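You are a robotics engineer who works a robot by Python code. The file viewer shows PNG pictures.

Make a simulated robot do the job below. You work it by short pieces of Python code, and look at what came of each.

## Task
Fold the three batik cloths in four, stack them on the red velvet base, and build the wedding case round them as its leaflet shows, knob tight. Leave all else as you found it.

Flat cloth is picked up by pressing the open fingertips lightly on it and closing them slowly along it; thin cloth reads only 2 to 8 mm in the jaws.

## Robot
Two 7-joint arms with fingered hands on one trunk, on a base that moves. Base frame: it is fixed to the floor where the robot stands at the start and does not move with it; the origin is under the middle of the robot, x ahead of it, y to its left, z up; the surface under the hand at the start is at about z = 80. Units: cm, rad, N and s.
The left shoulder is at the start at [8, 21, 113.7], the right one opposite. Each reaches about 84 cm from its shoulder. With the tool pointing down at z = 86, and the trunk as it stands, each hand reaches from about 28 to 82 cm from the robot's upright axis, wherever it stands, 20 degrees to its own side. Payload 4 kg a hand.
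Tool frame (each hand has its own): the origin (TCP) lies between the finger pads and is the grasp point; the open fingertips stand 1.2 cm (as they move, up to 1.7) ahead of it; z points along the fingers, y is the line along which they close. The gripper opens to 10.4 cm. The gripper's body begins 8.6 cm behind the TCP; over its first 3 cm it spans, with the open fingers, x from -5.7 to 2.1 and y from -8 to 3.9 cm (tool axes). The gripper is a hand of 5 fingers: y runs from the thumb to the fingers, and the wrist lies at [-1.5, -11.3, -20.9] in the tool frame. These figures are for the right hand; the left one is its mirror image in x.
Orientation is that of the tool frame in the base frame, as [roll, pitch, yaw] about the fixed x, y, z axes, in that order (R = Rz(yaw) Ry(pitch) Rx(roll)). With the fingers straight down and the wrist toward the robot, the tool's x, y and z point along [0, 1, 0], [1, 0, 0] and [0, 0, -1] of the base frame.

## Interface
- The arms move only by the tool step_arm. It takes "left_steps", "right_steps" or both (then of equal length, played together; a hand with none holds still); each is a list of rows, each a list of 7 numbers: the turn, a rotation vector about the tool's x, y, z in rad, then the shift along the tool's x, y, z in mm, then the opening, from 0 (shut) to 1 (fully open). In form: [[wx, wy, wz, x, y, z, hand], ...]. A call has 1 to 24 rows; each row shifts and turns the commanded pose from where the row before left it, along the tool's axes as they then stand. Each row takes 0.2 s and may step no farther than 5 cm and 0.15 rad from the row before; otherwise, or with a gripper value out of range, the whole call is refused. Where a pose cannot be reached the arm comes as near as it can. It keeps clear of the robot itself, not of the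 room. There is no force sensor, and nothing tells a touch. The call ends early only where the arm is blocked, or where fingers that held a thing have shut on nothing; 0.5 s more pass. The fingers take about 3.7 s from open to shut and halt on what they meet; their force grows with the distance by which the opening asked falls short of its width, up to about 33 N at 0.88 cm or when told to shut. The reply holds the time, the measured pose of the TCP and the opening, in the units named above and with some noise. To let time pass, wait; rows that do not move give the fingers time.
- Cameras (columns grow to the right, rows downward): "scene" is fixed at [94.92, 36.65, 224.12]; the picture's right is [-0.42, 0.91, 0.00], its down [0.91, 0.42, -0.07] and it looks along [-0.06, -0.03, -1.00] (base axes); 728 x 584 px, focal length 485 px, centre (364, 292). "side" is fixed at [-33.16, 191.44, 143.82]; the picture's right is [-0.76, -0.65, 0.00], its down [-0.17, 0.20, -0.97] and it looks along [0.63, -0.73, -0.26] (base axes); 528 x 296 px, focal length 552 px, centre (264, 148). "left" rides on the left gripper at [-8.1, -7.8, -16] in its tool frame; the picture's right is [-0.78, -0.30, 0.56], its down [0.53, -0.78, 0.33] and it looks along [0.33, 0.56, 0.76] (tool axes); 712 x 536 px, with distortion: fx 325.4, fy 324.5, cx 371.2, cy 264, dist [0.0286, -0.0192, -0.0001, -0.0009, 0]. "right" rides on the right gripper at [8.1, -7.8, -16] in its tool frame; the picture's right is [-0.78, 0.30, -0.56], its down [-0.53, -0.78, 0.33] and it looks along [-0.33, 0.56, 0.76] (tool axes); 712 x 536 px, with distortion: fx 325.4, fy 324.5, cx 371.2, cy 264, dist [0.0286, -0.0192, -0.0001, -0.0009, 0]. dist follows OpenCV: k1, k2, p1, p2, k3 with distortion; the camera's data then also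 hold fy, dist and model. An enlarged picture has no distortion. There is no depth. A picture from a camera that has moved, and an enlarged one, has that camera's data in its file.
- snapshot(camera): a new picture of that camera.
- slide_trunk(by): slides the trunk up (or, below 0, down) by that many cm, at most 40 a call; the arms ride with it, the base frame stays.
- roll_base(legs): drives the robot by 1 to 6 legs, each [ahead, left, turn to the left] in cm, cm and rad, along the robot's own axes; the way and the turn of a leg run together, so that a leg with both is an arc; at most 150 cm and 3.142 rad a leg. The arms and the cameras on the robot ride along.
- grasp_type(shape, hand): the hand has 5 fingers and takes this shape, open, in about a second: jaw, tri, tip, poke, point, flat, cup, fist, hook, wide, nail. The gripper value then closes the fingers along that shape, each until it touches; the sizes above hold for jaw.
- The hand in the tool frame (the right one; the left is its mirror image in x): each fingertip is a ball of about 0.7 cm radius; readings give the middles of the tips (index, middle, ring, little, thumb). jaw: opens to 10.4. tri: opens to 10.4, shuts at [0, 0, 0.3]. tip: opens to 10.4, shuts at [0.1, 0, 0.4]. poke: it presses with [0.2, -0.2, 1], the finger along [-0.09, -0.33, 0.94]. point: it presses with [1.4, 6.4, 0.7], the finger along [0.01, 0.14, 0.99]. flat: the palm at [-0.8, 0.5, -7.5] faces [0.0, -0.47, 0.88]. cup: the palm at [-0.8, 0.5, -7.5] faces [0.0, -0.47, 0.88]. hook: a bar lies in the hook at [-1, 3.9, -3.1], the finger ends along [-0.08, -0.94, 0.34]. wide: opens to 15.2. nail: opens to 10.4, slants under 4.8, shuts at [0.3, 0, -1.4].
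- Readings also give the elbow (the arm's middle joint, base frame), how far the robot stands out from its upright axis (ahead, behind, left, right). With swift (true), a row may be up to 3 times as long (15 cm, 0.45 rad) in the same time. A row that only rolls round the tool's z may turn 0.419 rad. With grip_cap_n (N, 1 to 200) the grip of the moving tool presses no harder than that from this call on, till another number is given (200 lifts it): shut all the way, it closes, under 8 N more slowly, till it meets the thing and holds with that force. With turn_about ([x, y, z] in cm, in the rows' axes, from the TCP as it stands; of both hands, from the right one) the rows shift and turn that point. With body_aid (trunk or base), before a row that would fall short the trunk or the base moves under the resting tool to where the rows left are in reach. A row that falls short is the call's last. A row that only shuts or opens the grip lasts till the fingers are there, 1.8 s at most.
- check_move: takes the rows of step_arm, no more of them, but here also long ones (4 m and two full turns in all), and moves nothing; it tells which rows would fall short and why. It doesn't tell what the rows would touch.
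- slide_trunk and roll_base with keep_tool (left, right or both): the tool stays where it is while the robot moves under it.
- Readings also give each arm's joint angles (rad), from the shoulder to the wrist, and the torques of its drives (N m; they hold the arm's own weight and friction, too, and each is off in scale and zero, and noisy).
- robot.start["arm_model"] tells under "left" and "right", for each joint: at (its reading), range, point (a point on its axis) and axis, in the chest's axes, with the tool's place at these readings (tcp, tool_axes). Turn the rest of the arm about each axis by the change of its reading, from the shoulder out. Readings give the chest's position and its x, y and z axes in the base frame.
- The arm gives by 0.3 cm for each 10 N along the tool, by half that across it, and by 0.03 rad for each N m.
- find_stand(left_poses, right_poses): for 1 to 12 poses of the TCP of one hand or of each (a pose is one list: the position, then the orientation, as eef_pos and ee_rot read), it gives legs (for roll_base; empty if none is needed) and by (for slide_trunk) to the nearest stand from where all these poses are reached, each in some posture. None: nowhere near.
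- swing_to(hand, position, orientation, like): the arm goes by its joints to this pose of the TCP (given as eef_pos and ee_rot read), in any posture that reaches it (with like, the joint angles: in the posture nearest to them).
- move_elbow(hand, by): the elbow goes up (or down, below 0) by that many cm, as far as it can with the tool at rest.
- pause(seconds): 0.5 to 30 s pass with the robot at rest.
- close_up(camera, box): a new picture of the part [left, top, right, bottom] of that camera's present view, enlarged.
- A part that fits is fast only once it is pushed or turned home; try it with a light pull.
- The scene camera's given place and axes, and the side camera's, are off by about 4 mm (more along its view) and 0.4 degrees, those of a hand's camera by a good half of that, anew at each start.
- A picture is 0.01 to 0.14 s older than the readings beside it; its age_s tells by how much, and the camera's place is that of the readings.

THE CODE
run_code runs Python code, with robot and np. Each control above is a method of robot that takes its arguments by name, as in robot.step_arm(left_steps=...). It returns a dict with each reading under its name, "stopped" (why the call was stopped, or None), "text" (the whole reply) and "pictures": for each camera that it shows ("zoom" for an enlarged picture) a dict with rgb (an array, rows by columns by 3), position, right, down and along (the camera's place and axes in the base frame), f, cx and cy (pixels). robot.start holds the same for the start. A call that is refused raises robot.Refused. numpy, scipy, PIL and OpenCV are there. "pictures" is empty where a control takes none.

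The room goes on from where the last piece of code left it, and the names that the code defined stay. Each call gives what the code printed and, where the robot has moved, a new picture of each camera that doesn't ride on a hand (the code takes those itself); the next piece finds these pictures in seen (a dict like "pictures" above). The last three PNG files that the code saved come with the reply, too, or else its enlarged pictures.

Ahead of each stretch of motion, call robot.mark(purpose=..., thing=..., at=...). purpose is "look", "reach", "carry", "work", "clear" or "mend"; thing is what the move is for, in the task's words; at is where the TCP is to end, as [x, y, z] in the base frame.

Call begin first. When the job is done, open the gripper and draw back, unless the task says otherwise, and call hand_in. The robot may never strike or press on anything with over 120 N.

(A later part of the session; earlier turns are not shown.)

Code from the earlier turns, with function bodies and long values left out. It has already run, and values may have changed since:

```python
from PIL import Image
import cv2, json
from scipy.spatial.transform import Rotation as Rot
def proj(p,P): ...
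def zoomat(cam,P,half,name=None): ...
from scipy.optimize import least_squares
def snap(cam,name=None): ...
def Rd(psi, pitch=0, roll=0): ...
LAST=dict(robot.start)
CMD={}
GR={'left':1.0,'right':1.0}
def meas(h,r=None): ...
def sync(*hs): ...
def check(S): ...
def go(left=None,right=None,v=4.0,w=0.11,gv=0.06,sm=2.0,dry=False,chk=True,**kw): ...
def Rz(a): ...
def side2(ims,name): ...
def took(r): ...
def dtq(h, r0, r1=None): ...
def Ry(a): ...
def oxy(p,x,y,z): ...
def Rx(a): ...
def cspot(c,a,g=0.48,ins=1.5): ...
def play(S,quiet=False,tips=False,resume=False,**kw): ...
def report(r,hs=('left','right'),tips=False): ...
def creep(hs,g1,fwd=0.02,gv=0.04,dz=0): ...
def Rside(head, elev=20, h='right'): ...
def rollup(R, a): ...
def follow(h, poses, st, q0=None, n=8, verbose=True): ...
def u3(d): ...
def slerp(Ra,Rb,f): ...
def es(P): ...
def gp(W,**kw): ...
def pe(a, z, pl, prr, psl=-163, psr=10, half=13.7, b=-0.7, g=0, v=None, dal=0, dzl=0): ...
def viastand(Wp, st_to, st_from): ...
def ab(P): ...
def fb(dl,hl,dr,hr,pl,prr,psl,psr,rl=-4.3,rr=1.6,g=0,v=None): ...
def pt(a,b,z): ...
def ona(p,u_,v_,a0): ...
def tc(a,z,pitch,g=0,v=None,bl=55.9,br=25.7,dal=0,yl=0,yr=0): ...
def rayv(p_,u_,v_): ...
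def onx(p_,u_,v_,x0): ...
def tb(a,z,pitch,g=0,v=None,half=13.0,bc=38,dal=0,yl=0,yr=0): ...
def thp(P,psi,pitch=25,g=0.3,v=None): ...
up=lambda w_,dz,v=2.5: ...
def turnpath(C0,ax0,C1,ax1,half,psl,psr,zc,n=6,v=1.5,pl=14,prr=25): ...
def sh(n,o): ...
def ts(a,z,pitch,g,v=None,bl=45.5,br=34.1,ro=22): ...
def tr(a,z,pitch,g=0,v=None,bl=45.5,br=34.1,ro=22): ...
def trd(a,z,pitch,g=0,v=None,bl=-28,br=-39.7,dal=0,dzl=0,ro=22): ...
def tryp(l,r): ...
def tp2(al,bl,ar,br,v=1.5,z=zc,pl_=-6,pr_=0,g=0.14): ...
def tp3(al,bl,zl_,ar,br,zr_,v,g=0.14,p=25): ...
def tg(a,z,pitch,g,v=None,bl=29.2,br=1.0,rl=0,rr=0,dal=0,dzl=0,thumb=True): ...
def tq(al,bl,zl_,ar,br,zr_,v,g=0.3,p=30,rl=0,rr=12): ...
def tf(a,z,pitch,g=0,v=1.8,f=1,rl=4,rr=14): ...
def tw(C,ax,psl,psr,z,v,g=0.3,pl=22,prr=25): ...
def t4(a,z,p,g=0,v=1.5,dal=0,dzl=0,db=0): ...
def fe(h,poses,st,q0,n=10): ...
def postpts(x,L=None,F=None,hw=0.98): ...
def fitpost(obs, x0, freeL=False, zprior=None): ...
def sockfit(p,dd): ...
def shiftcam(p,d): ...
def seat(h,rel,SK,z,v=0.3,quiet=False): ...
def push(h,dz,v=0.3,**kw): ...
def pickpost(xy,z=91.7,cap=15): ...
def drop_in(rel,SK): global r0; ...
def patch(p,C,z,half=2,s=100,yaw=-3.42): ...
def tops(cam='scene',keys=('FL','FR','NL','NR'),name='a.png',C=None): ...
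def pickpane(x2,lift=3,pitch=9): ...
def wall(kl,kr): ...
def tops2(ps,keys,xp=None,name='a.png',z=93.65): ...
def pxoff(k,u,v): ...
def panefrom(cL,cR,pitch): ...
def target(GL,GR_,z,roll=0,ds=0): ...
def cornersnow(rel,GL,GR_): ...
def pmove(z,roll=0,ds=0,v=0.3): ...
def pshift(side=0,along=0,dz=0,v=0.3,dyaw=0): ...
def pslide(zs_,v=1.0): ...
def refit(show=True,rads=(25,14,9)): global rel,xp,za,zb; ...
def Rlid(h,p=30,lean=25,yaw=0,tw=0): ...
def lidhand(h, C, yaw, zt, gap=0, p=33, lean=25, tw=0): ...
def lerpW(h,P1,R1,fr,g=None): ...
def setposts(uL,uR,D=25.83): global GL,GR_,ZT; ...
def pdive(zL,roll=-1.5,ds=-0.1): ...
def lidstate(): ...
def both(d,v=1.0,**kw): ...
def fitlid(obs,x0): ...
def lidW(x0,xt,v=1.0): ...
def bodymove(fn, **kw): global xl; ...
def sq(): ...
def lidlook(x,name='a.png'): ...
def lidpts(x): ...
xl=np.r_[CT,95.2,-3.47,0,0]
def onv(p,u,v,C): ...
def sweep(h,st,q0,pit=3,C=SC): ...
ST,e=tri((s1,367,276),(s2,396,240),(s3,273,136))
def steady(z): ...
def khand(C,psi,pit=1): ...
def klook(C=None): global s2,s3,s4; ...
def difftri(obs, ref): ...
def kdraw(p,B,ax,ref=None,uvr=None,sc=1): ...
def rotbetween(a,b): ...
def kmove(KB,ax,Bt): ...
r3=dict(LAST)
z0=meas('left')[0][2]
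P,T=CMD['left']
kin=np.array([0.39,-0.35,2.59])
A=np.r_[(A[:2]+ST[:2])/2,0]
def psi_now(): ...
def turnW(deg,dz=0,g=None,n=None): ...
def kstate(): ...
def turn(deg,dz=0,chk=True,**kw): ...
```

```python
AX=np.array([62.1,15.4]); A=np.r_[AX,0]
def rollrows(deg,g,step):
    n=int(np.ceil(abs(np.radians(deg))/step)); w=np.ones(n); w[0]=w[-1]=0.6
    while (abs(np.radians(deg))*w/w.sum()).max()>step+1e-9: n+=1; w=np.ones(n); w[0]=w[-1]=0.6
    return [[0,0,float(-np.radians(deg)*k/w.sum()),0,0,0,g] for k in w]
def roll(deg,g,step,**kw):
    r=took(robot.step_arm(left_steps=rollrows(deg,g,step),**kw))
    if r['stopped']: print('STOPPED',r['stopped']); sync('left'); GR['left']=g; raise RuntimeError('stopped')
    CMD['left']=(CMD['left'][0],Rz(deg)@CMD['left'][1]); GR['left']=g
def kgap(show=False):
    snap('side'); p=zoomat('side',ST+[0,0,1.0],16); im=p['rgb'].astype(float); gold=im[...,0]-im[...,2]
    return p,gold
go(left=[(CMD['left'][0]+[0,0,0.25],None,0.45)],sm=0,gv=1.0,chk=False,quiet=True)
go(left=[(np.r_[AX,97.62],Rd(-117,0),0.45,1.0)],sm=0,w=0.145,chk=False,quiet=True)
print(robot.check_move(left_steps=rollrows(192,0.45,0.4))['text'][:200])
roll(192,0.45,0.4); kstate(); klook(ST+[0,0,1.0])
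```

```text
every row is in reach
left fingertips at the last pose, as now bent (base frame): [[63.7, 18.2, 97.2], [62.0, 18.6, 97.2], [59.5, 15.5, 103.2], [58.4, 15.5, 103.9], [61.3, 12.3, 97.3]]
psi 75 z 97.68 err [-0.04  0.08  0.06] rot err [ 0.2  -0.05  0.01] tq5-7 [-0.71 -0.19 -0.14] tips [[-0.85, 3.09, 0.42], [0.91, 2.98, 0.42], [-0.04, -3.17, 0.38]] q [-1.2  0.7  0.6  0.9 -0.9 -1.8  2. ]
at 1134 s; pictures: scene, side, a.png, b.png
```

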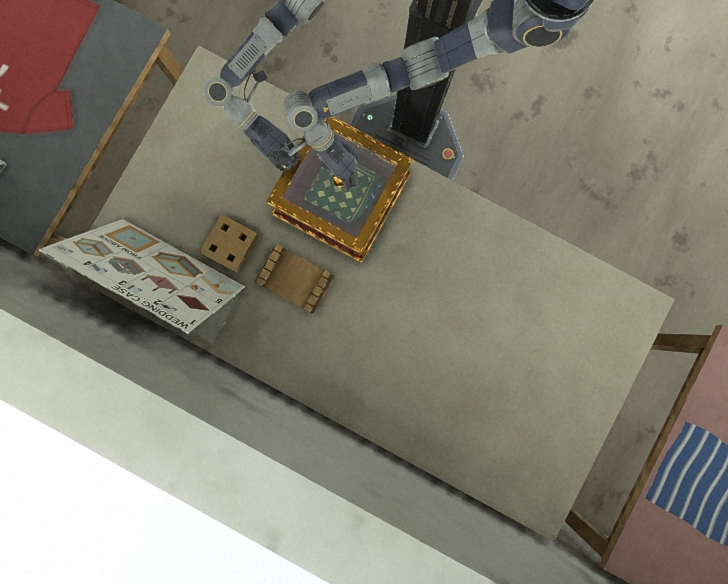

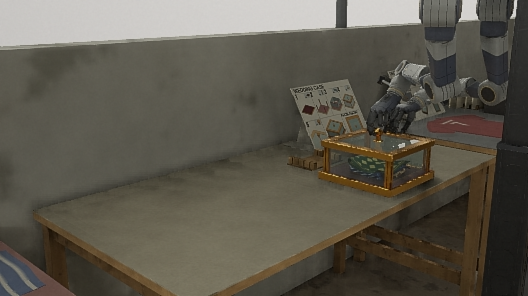

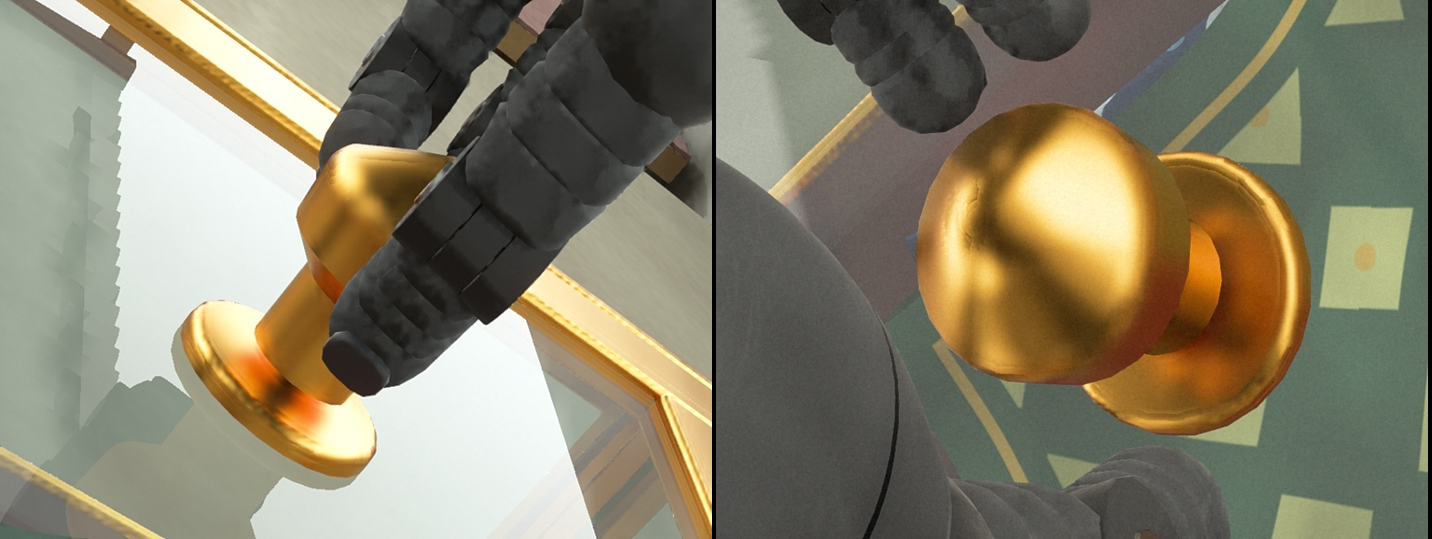

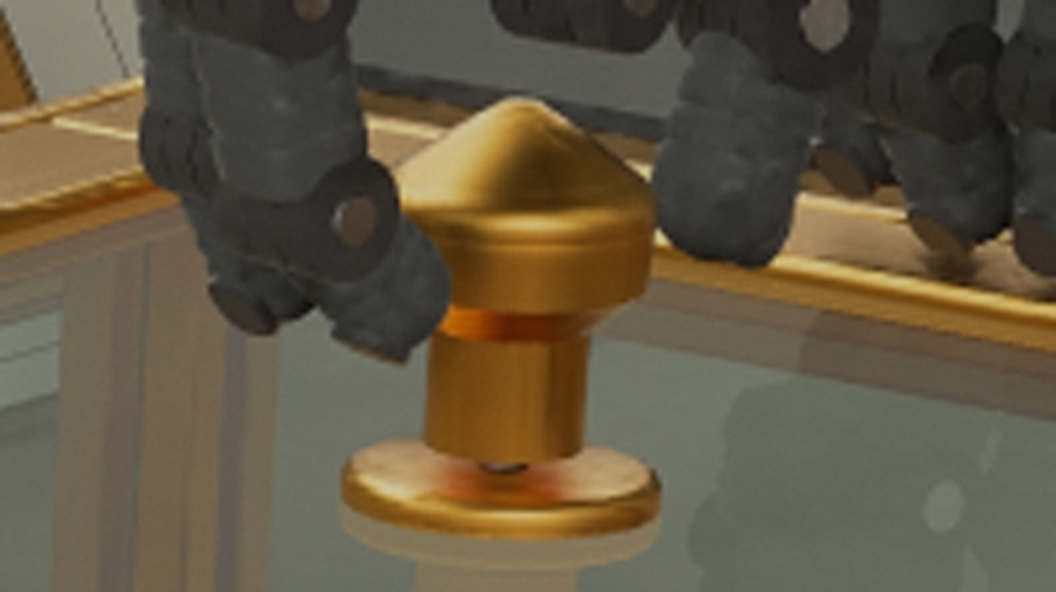

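```python
def grip():
    took(robot.step_arm(left_steps=[[0,0,0,0,0,0,0.0]],grip_cap_n=200)); GR['left']=0.0
    go(left=[(CMD['left'][0]+[0,0,-0.2],None,None,0.3)],sm=0,chk=False,quiet=True)
grip(); kstate()
roll(-200,0.0,0.18); kstate(); klook(ST+[0,0,1.0])
```

```text
psi 75 z 97.59 err [0.05 0.02 0.17] rot err [ 0.28 -0.19 -0.1 ] tq5-7 [-0.13 -0.3  -0.18] tips [[-0.83, 1.77, 0.35], [1.13, 1.84, 0.26], [0.01, -1.81, 0.19]] q [-1.2  0.7  0.6  0.9 -0.9 -1.8  2. ]
psi -125 z 97.55 err [-0.04  0.16  0.13] rot err [0.14 0.04 0.11] tq5-7 [ 1.35  0.32 -0.28] tips [[-0.8, 1.74, 0.38], [1.13, 1.84, 0.26], [0.16, -1.9, 0.21]] q [-0.7  0.6  0.4  1.1  0.4 -1.8 -1.8]
at 1142 s; pictures: scene, side, a.png, b.png
```

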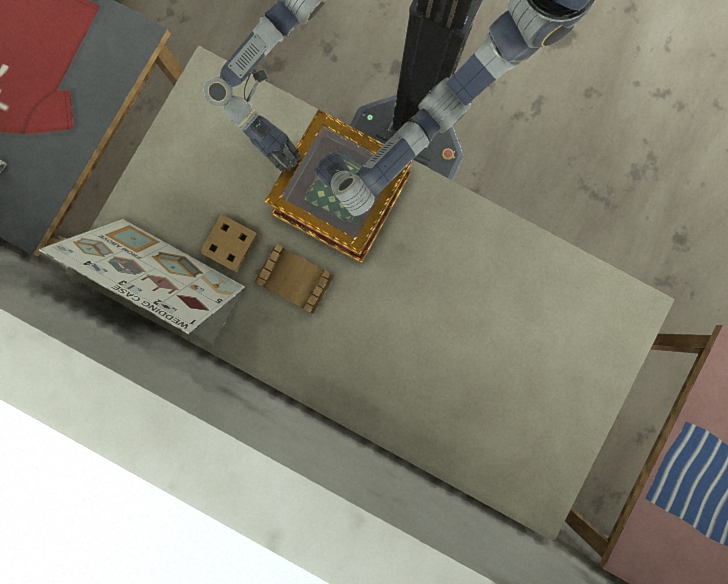

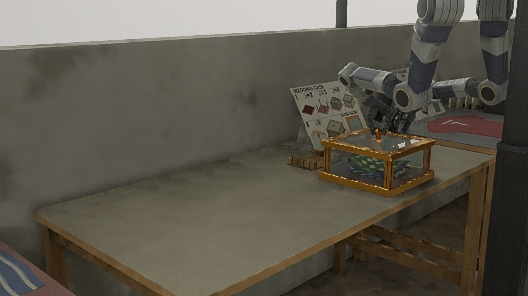

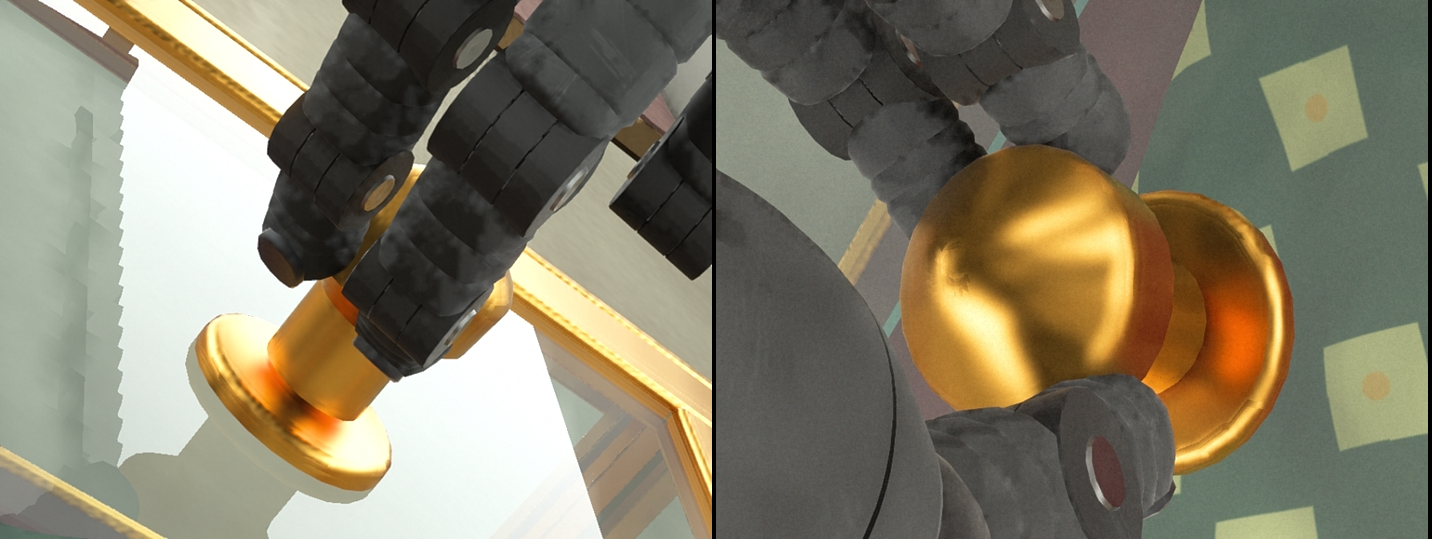

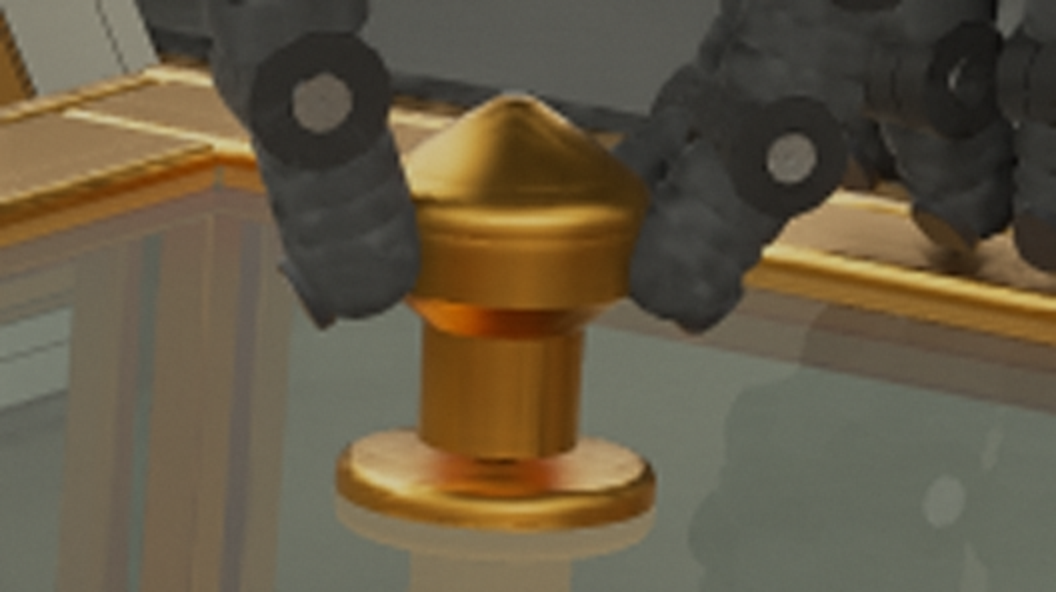

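```python
def regrip(back=200,z=None):
    P=CMD['left'][0]
    go(left=[(np.r_[AX,(P[2]+0.15) if z is None else z],None,0.43)],sm=0,gv=1.0,chk=False,quiet=True)
    roll(back,0.43,0.4); grip()
def kheight():
    snap('side'); p=zoomat('side',ST+[0,0,1.0],16); im=cv2.resize(p['rgb'],None,fx=2,fy=2,interpolation=cv2.INTER_CUBIC).astype(float); g_=im[...,0]-im[...,2]; r_=im[...,0]
    col=np.argmax(g_[112:124,440:600].mean(0))+440
    def cross(prof,y0,y1,up):
        s=prof[y0:y1]; lo,hi=(s[:3].mean(),s[-3:].mean()); m=(lo+hi)/2
        i=np.where((s[:-1]-m)*(s[1:]-m)<=0)[0]; i=i[0] if up else i[-1]; return y0+i+(m-s[i])/(s[i+1]-s[i])
    w=np.where(r_[120,440:600]>105)[0]; c=440+int(w.mean()) if len(w) else 520
    yt=cross(r_[:,c-5:c+6].mean(1),84,128,True)
    return p,im,c,yt
for i in range(2):
    regrip(); roll(-200,0.0,0.18); kstate()
klook(ST+[0,0,1.0])
```

```text
psi -125 z 97.48 err [0.02 0.1  0.11] rot err [-0.24 -0.18  0.22] tq5-7 [ 1.1  -0.26 -0.19] tips [[-1.04, 1.73, 0.34], [0.94, 1.78, 0.21], [0.17, -1.87, 0.15]] q [-0.8  0.6  0.6  1.1  0.3 -1.8 -1.8]
psi -125 z 97.48 err [0.1  0.03 0.16] rot err [ 0.1  -0.21  0.11] tq5-7 [ 0.64 -0.59 -0.15] tips [[-0.91, 1.77, 0.42], [0.75, 1.9, 0.35], [-0.25, -1.9, 0.31]] q [-0.8  0.6  0.6  1.1  0.3 -1.8 -1.8]
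at 1162 s; pictures: scene, side, a.png, b.png
```

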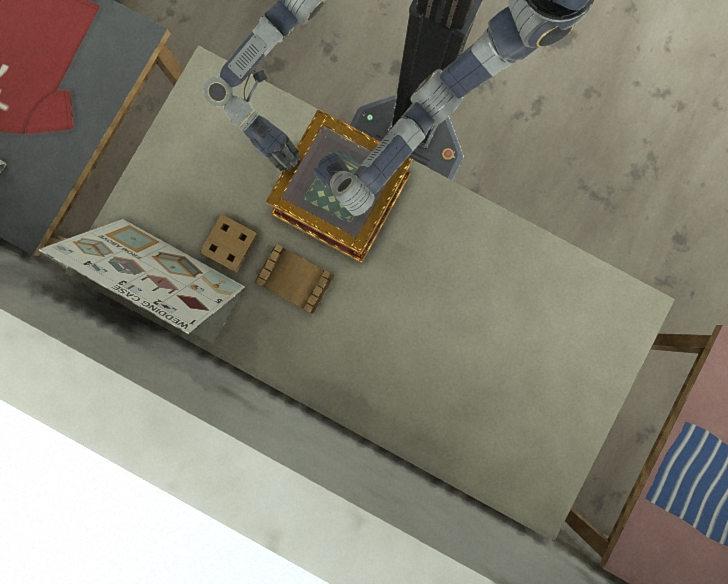

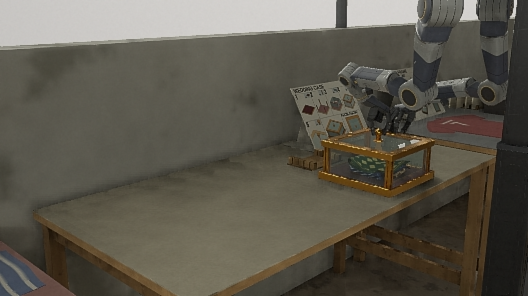

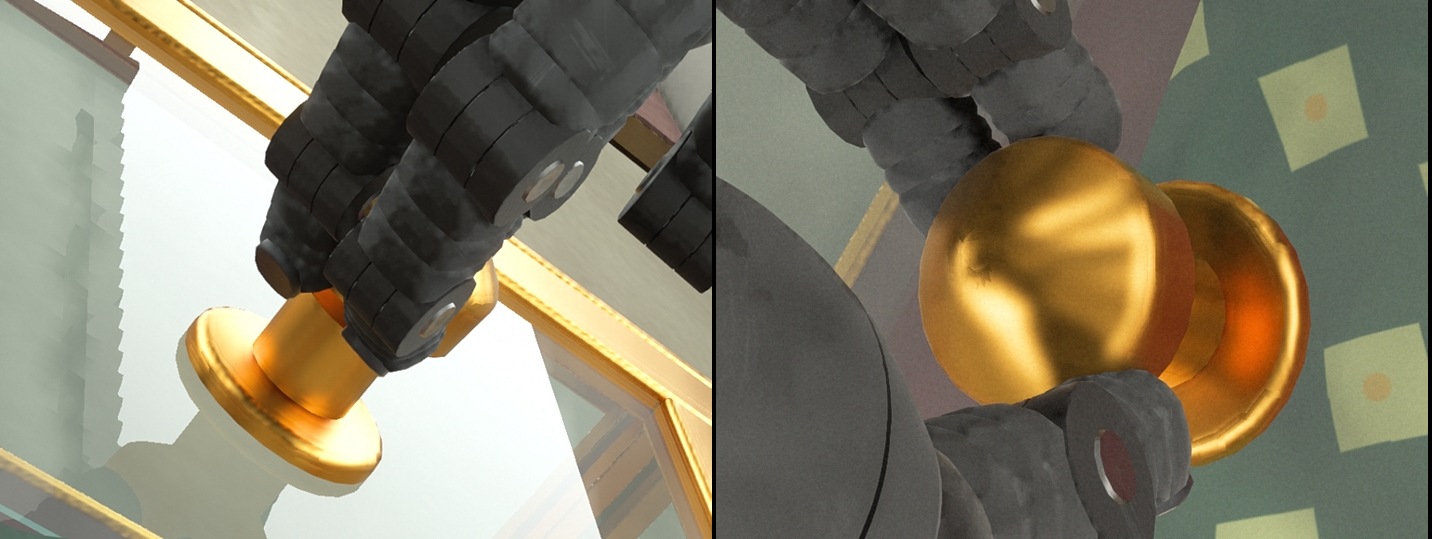

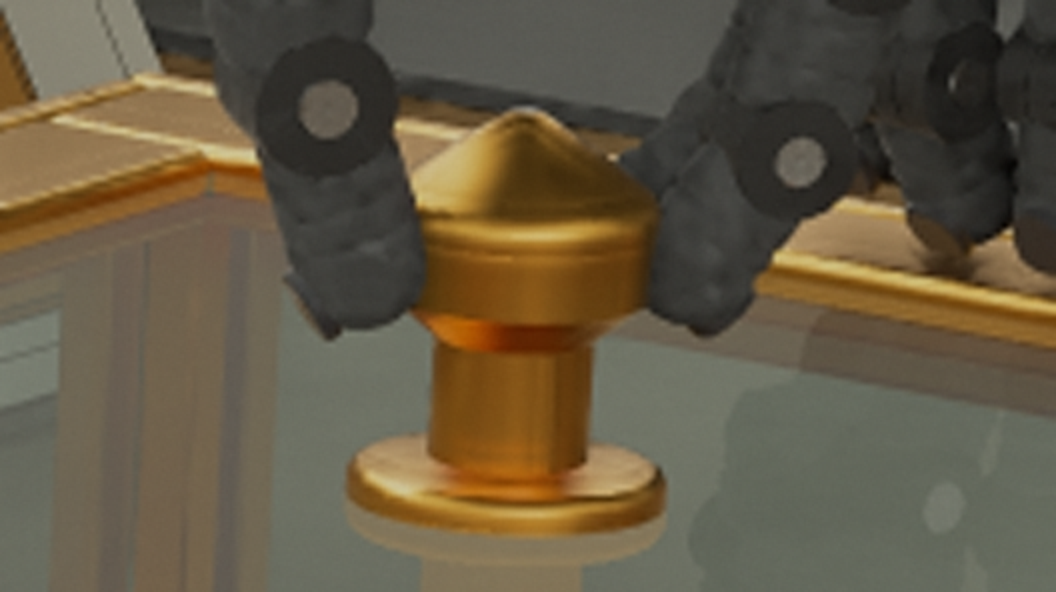

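```python
regrip(z=97.45); kstate()
for i in range(2):
    roll(-100,0.0,0.16); kstate()
    if LAST['left_joint torques'][6]<-0.55: break
klook(ST+[0,0,1.0])
```

```text
psi 75 z 97.41 err [0.   0.   0.16] rot err [ 0.06 -0.13 -0.1 ] tq5-7 [-0.56 -0.15 -0.16] tips [[-0.97, 1.65, 0.33], [0.86, 1.69, 0.3], [0.19, -1.8, 0.18]] q [-1.3  0.8  0.9  0.9 -1.2 -1.7  2. ]
psi -25 z 97.40 err [0.01 0.07 0.15] rot err [-0.03 -0.34 -0.08] tq5-7 [ 0.26  0.88 -0.18] tips [[-0.92, 1.72, 0.38], [1.0, 1.69, 0.22], [0.08, -1.92, 0.27]] q [-1.5  0.1  0.8  1.6 -0.3 -1.1  0.3]
psi -125 z 97.35 err [0.03 0.09 0.1 ] rot err [-0.02  0.01  0.11] tq5-7 [ 1.3  -0.24 -0.05] tips [[-1.64, 1.19, 0.19], [0.95, 1.72, 0.27], [0.07, -1.92, 0.16]] q [-0.8  0.6  0.6  1.1  0.3 -1.8 -1.9]
at 1173 s; pictures: scene, side, a.png, b.png
```

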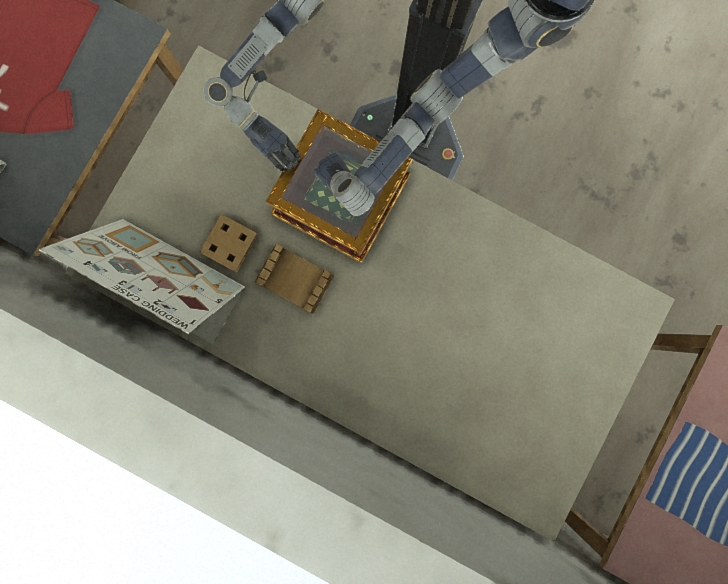

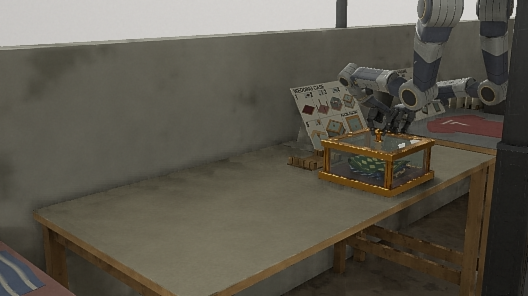

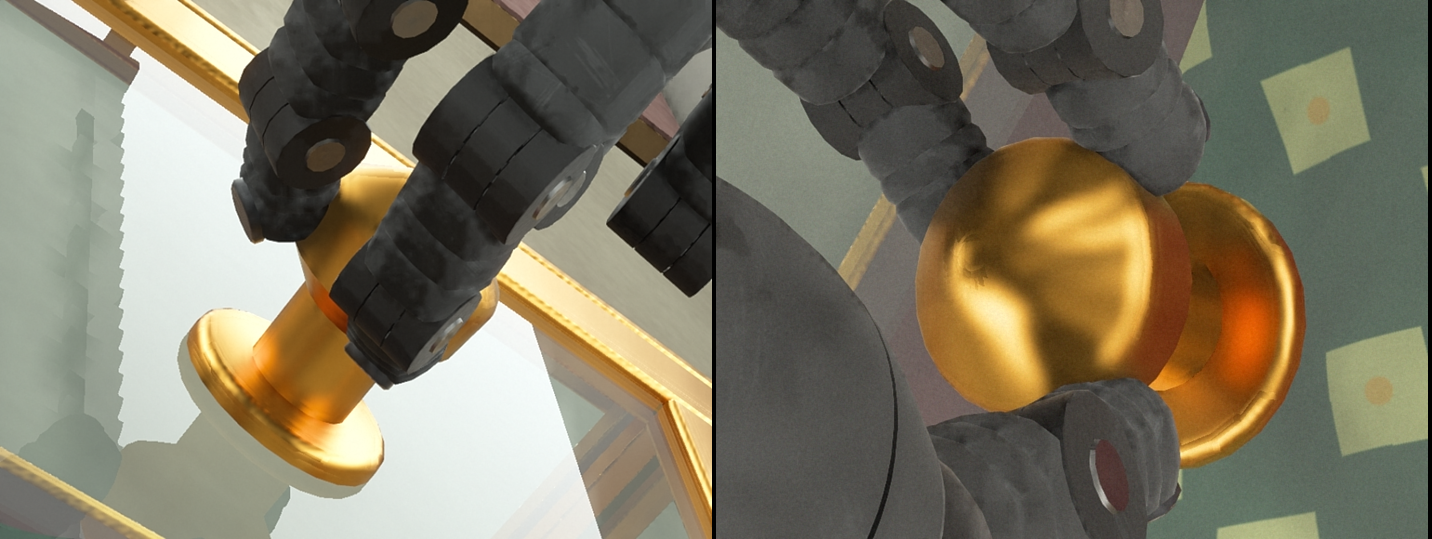

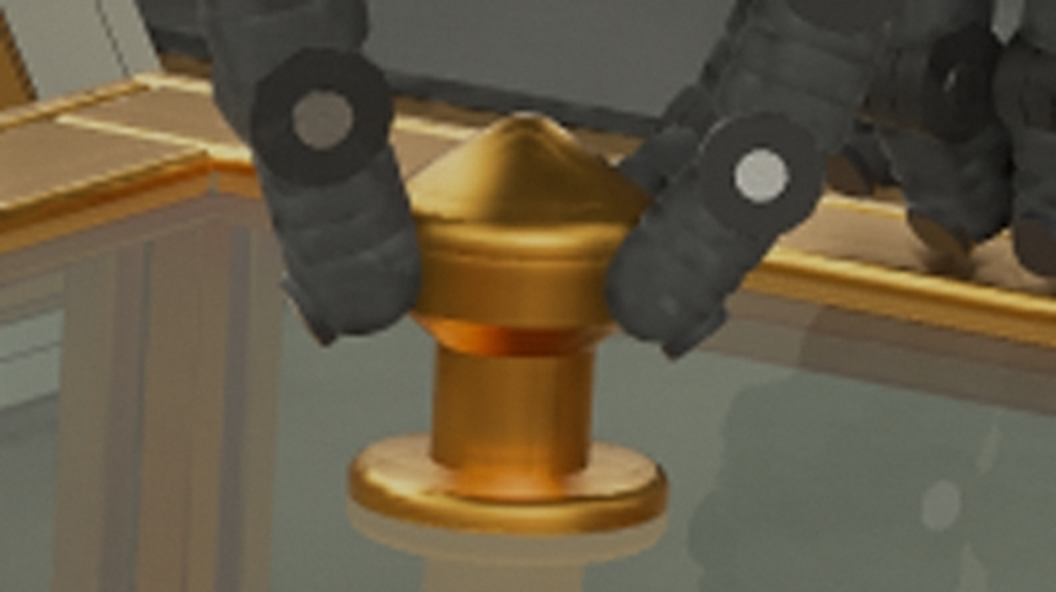

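```python
regrip(z=97.45); kstate(); t0=LAST['left_joint torques'][6]
for i in range(4):
    roll(-45,0.0,0.13); kstate()
    if abs(LAST['left_joint torques'][6]-t0)>0.25: break
klook(ST+[0,0,1.0])
```

```text
psi 75 z 97.42 err [0.01 0.02 0.17] rot err [ 0.14 -0.27  0.01] tq5-7 [-0.54 -0.02 -0.12] tips [[-0.91, 1.68, 0.35], [0.71, 1.78, 0.35], [-0.11, -2.02, 0.21]] q [-1.3  0.8  0.9  0.9 -1.2 -1.7  2. ]
psi 30 z 97.41 err [0.01 0.03 0.16] rot err [ 0.14 -0.02 -0.19] tq5-7 [-0.23  0.36 -0.22] tips [[-0.75, 1.65, 0.36], [0.71, 1.78, 0.35], [-0.11, -2.02, 0.21]] q [-1.5  0.5  0.8  1.3 -1.  -1.4  1.3]
psi -15 z 97.41 err [0.07 0.18 0.16] rot err [ 0.11 -0.24  0.69] tq5-7 [ 0.45  0.75 -0.23] tips [[-0.76, 1.83, 0.37], [0.81, 1.6, 0.35], [-0.46, -1.95, 0.32]] q [-1.5  0.2  0.8  1.6 -0.4 -1.1  0.5]
psi -60 z 97.29 err [0.28 0.16 0.04] rot err [-0.01 -0.61  1.11] tq5-7 [ 1.74 -0.32 -0.49] tips [[-0.95, 1.88, 0.41], [1.09, 1.24, 0.25], [-1.61, -1.4, 0.12]] q [-1.3  0.2  0.9  1.6  0.2 -1.2 -0.7]
at 1185 s; pictures: scene, side, a.png, b.png
```

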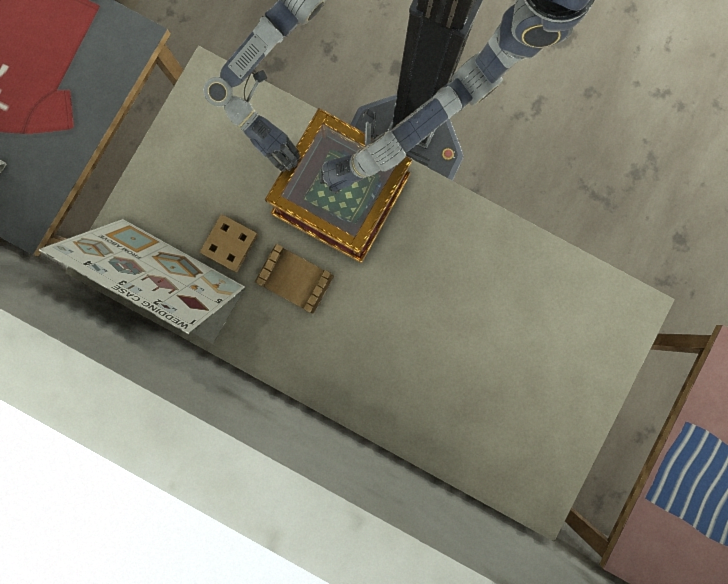

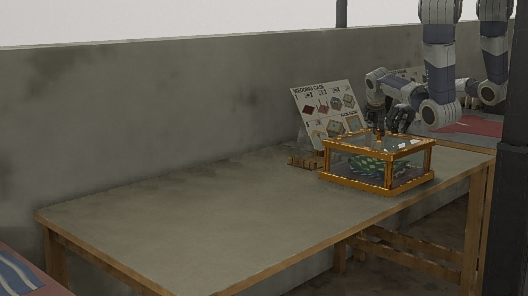

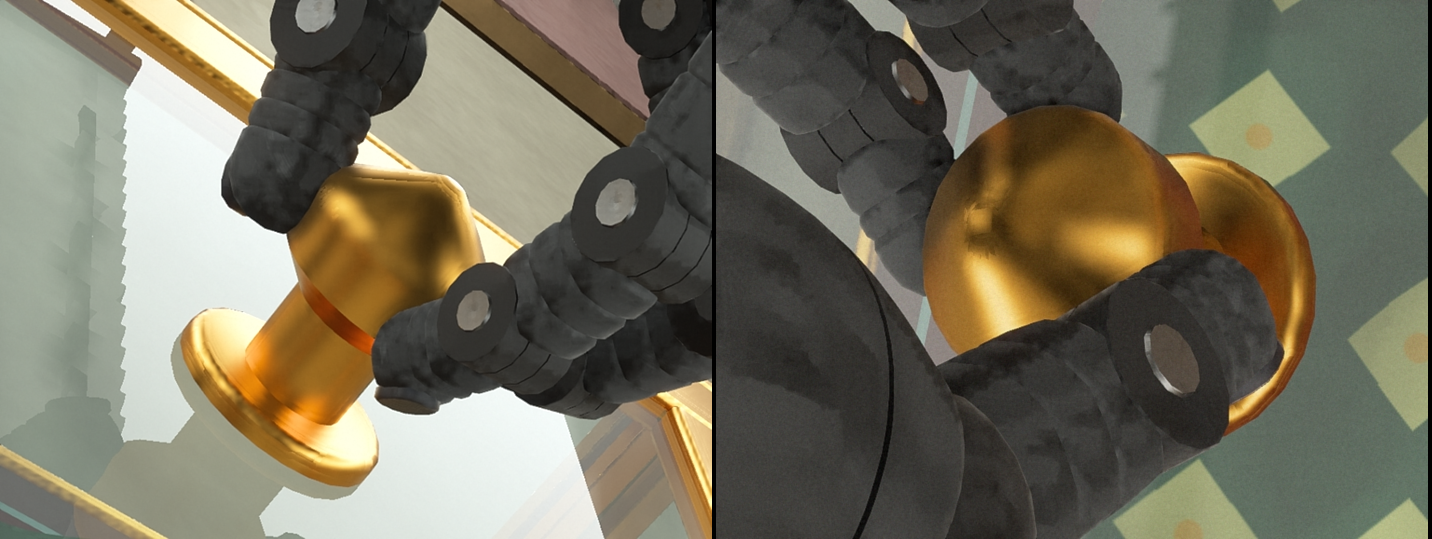

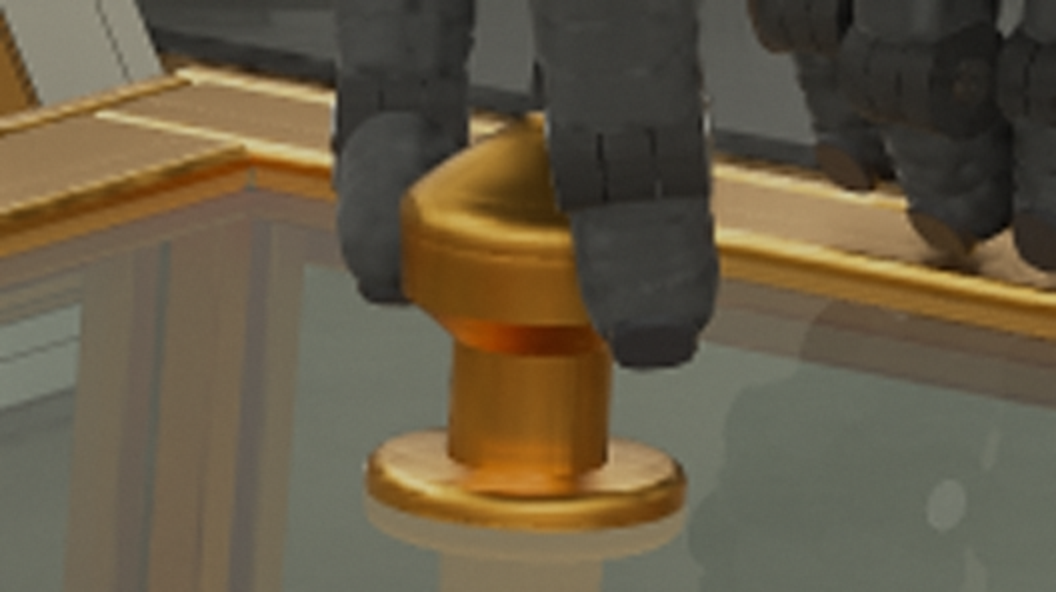

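```python
go(left=[(np.r_[AX,97.45],None,0.43)],sm=0,gv=1.0,chk=False,quiet=True); kstate()
def kref(nm):
    snap('left'); snap('right'); snap('scene')
    a=zoomat('left',np.r_[AX,98.6],30); b=zoomat('right',np.r_[AX,95.0],28); side2([a['rgb'],b['rgb']],nm); return a,b
ref0=kref('b.png'); Z=lidlook(xl)
```

```text
psi -60 z 97.44 err [ 0.05  0.04 -0.01] rot err [-0.18 -0.1   0.02] tq5-7 [ 0.98  0.35 -0.15] tips [[-1.17, 2.11, 0.37], [1.02, 1.51, 0.32], [-1.92, -1.85, 0.13]] q [-1.3  0.2  0.9  1.6  0.2 -1.2 -0.7]
at 1186 s; pictures: scene, side, b.png, a.png
```

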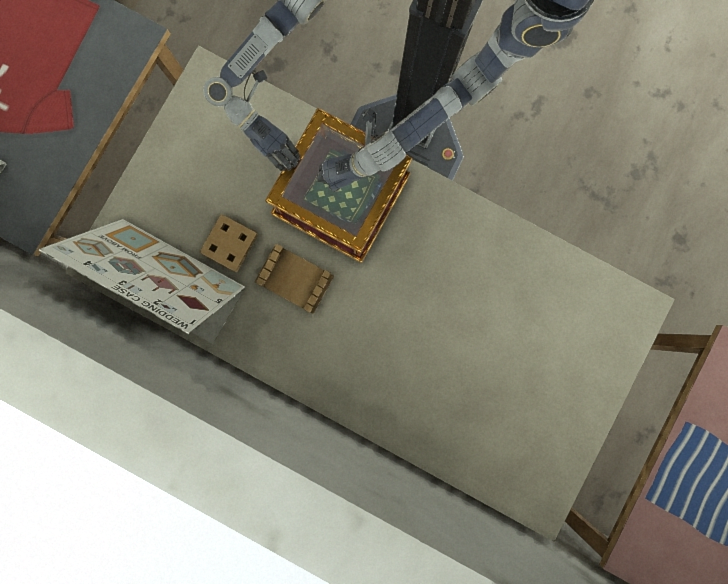

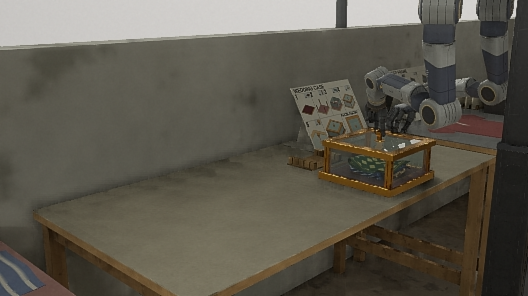

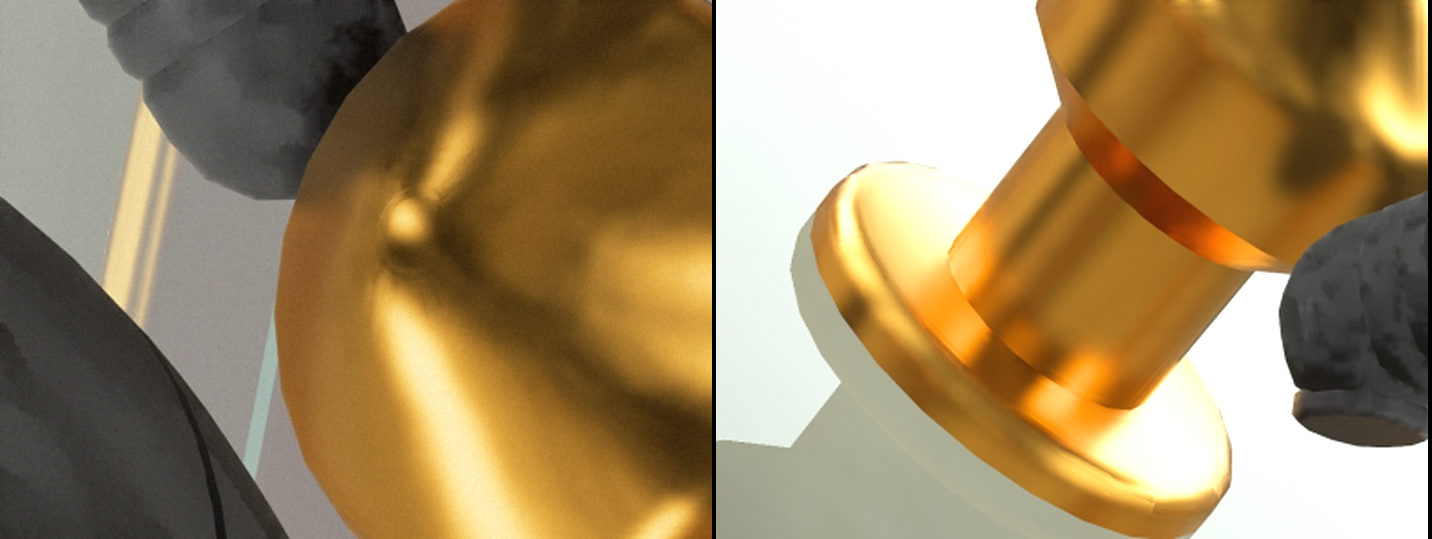

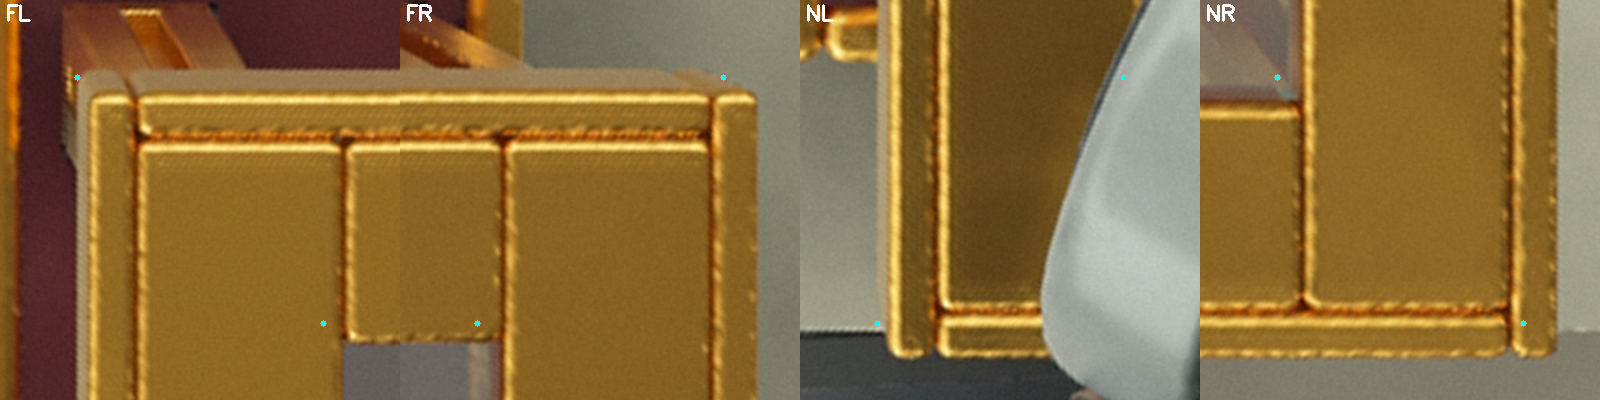

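```python
took(robot.step_arm(left_steps=[[0,0,0,0,0,0,0.5],[0,0,0,0,0,0,0.5]])); GR['left']=0.5; kstate()
from scipy.ndimage import map_coordinates
def facets(name=None):
    snap('left'); zr=94.74+2.87; C0=np.r_[AX,zr]; p=zoomat('left',C0,45); im=p['rgb'].astype(float); f=(im[...,0]-im[...,2])/(im.sum(2)+30)
    v=C0-p['position']; az=np.degrees(np.arctan2(v[1],v[0])); c=AX.copy()
    for it in range(3):
        th=np.radians(az+np.arange(-75,75,0.5)); rr=np.arange(1.15,2.0,0.004); pts=[]
        for t in th:
            Pw=np.c_[c[0]+rr*np.cos(t),c[1]+rr*np.sin(t),np.full(len(rr),zr)]; uv=proj(p,Pw); s=map_coordinates(f,[uv[:,1],uv[:,0]],order=1,mode='nearest')
            s=np.convolve(s,np.ones(5)/5,'same'); d=s[3:-6]-s[6:-3]; i=np.argmax(d)
            if d[i]>0.02:
                w=np.clip(d[max(i-5,0):i+6]-d[i]*0.3,0,None); ii=(w*np.arange(max(i-5,0),max(i-5,0)+len(w))).sum()/w.sum(); r_=rr[0]+0.004*(ii+4.5); pts.append([c[0]+r_*np.cos(t),c[1]+r_*np.sin(t)])
        pts=np.array(pts); s=least_squares(lambda x:np.linalg.norm(pts-x[:2],axis=1)-x[2],[*c,1.55],loss='cauchy',f_scale=0.01); c=s.x[:2]
    t=np.arctan2(*(pts-c).T[::-1]); e=s.fun; ok=np.abs(e)<0.025
    H={n:(e[ok]*np.exp(1j*n*t[ok])).mean() for n in(16,18,20,22,24,28,32)}
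    print('centre',np.round(c,2),'r %.2f'%s.x[2],'n',ok.sum(),{n:(round(abs(h)*1e3,1),round(np.degrees(np.angle(h))/n,1)) for n,h in H.items()})
    if name:
        o=np.ascontiguousarray(p['rgb']).copy()
        for q in proj(p,np.c_[pts[ok],np.full(ok.sum(),zr)]): cv2.circle(o,(int(round(q[0])),int(round(q[1]))),1,(0,255,255),-1)
        Image.fromarray(o).save(name)
facets('a.png')
```

```text
psi -60 z 97.51 err [-0.01  0.01  0.06] rot err [-0.14  0.05  0.02] tq5-7 [ 0.57  0.74 -0.11] tips [[-0.97, 3.18, 0.4], [0.87, 3.31, 0.38], [-0.04, -3.35, 0.37]] q [-1.3  0.2  0.9  1.6  0.2 -1.2 -0.7]
centre [61.74 15.19] r 1.55 n 300 {16: (np.float64(0.5), np.float64(10.6)), 18: (np.float64(0.8), np.float64(-3.2)), 20: (np.float64(1.1), np.float64(4.4)), 22: (np.float64(0.8), np.float64(-5.7)), 24: (np.float64(2.5), np.float64(-5.8)), 28: (np.float64(0.0), np.float64(-6.4)), 32: (np.float64(0.1), np.float64(1.1))}
at 1187 s; pictures: scene, side, a.png
```

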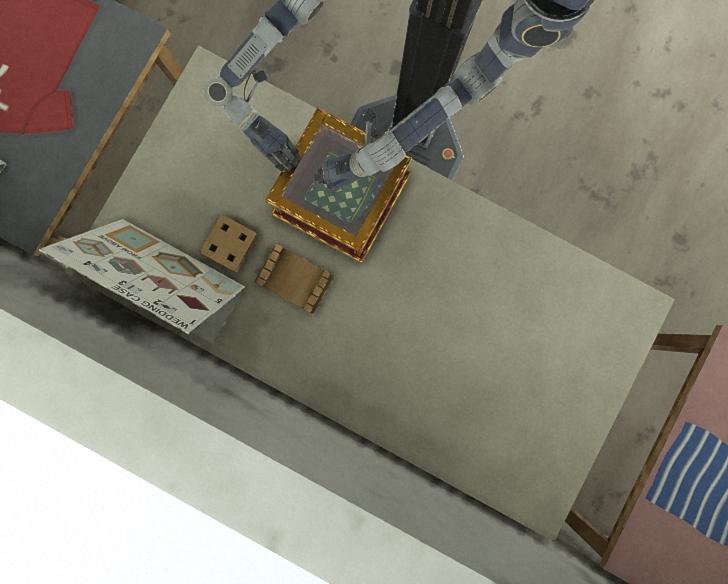

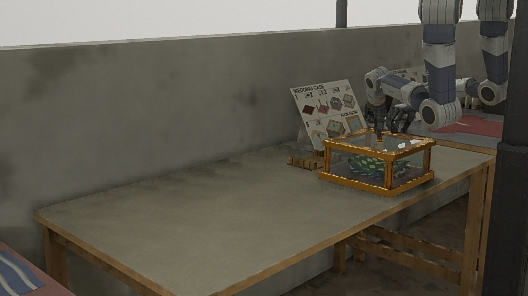

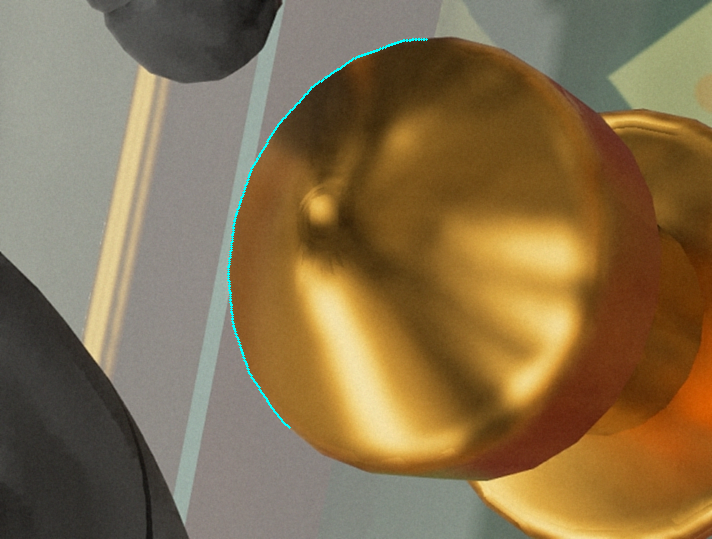

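```python
AX=np.array([62.08,15.3])
go(left=[(np.r_[AX,97.45],None,0.36)],sm=0,gv=1.0,chk=False,quiet=True)
took(robot.step_arm(left_steps=[[0,0,0,0,0,0,0.0]],grip_cap_n=200)); GR['left']=0.0
kstate(); facets()
for i in range(4):
    roll(-9,0.0,0.1); kstate(); facets('a.png')
```

```text
psi -60 z 97.41 err [ 0.01  0.04 -0.04] rot err [-0.14  0.05  0.02] tq5-7 [ 0.73  0.71 -0.15] tips [[-0.95, 1.94, 0.38], [1.04, 1.42, 0.3], [0.01, -1.83, 0.36]] q [-1.3  0.2  0.9  1.6  0.2 -1.2 -0.7]
centre [61.74 15.16] r 1.55 n 290 {16: (np.float64(1.0), np.float64(-10.4)), 18: (np.float64(0.5), np.float64(-6.1)), 20: (np.float64(1.4), np.float64(5.4)), 22: (np.float64(1.0), np.float64(-7.9)), 24: (np.float64(2.2), np.float64(-5.6)), 28: (np.float64(0.3), np.float64(4.6)), 32: (np.float64(0.1), np.float64(5.1))}
psi -69 z 97.43 err [ 0.09  0.05 -0.02] rot err [-0.13  0.07  0.2 ] tq5-7 [ 1.11 -0.19 -0.13] tips [[-0.59, 1.96, 0.35], [0.94, 1.34, 0.35], [-0.34, -1.92, 0.32]] q [-1.2  0.3  0.9  1.5  0.3 -1.3 -0.9]
centre [61.69 15.15] r 1.54 n 278 {16: (np.float64(0.9), np.float64(-3.3)), 18: (np.float64(0.8), np.float64(3.6)), 20: (np.float64(1.6), np.float64(-8.6)), 22: (np.float64(0.5), np.float64(7.0)), 24: (np.float64(2.1), np.float64(-5.7)), 28: (np.float64(0.8), np.float64(-4.1)), 32: (np.float64(1.0), np.float64(4.7))}
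psi -78 z 97.42 err [ 0.29  0.06 -0.03] rot err [-0.29 -0.18  0.49] tq5-7 [ 1.67 -1.16 -0.14] tips [[-0.71, 2.04, 0.33], [0.78, 1.15, 0.37], [-0.43, -1.76, 0.2]] q [-1.1  0.3  0.8  1.5  0.3 -1.4 -1.1]
centre [61.66 15.13] r 1.55 n 282 {16: (np.float64(0.4), np.float64(-3.8)), 18: (np.float64(1.0), np.float64(-3.1)), 20: (np.float64(2.4), np.float64(8.8)), 22: (np.float64(1.3), np.float64(5.0)), 24: (np.float64(1.9), np.float64(-5.3)), 28: (np.float64(1.0), np.float64(-3.8)), 32: (np.float64(0.5), np.float64(3.6))}
psi -87 z 97.48 err [ 0.24 -0.56  0.03] rot err [-0.71 -0.21 -0.08] tq5-7 [-0.59 -1.73 -0.1 ] tips [[-1.04, 0.63, 0.08], [0.72, 1.0, 0.33], [0.85, 0.54, -0.61]] q [-1.   0.4  0.8  1.4  0.4 -1.4 -1.3]
centre [61.64 15.59] r 1.09 n 101 {16: (np.float64(3.2), np.float64(-10.5)), 18: (np.float64(0.9), np.float64(-6.9)), 20: (np.float64(3.9), np.float64(4.0)), 22: (np.float64(1.1), np.float64(7.6)), 24: (np.float64(1.6), np.float64(2.3)), 28: (np.float64(0.7), np.float64(2.0)), 32: (np.float64(0.5), np.float64(3.1))}
STOPPED stopped in row 2 (left hand): the held thing left the tool; the commanded pose is now the measured one
Traceback (most recent call last):
  File "code428", line 7, in <module>
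    roll(-9,0.0,0.1); kstate(); facets('a.png')
    ~~~~^^^^^^^^^^^^
  File "code421", line 9, in roll
    if r['stopped']: print('STOPPED',r['stopped']); sync('left'); GR['left']=g; raise RuntimeError('stopped')
                                                                                ^^^^^^^^^^^^^^^^^^^^^^^^^^^^^
RuntimeError: stopped
at 1194 s; pictures: scene, side, a.png
```

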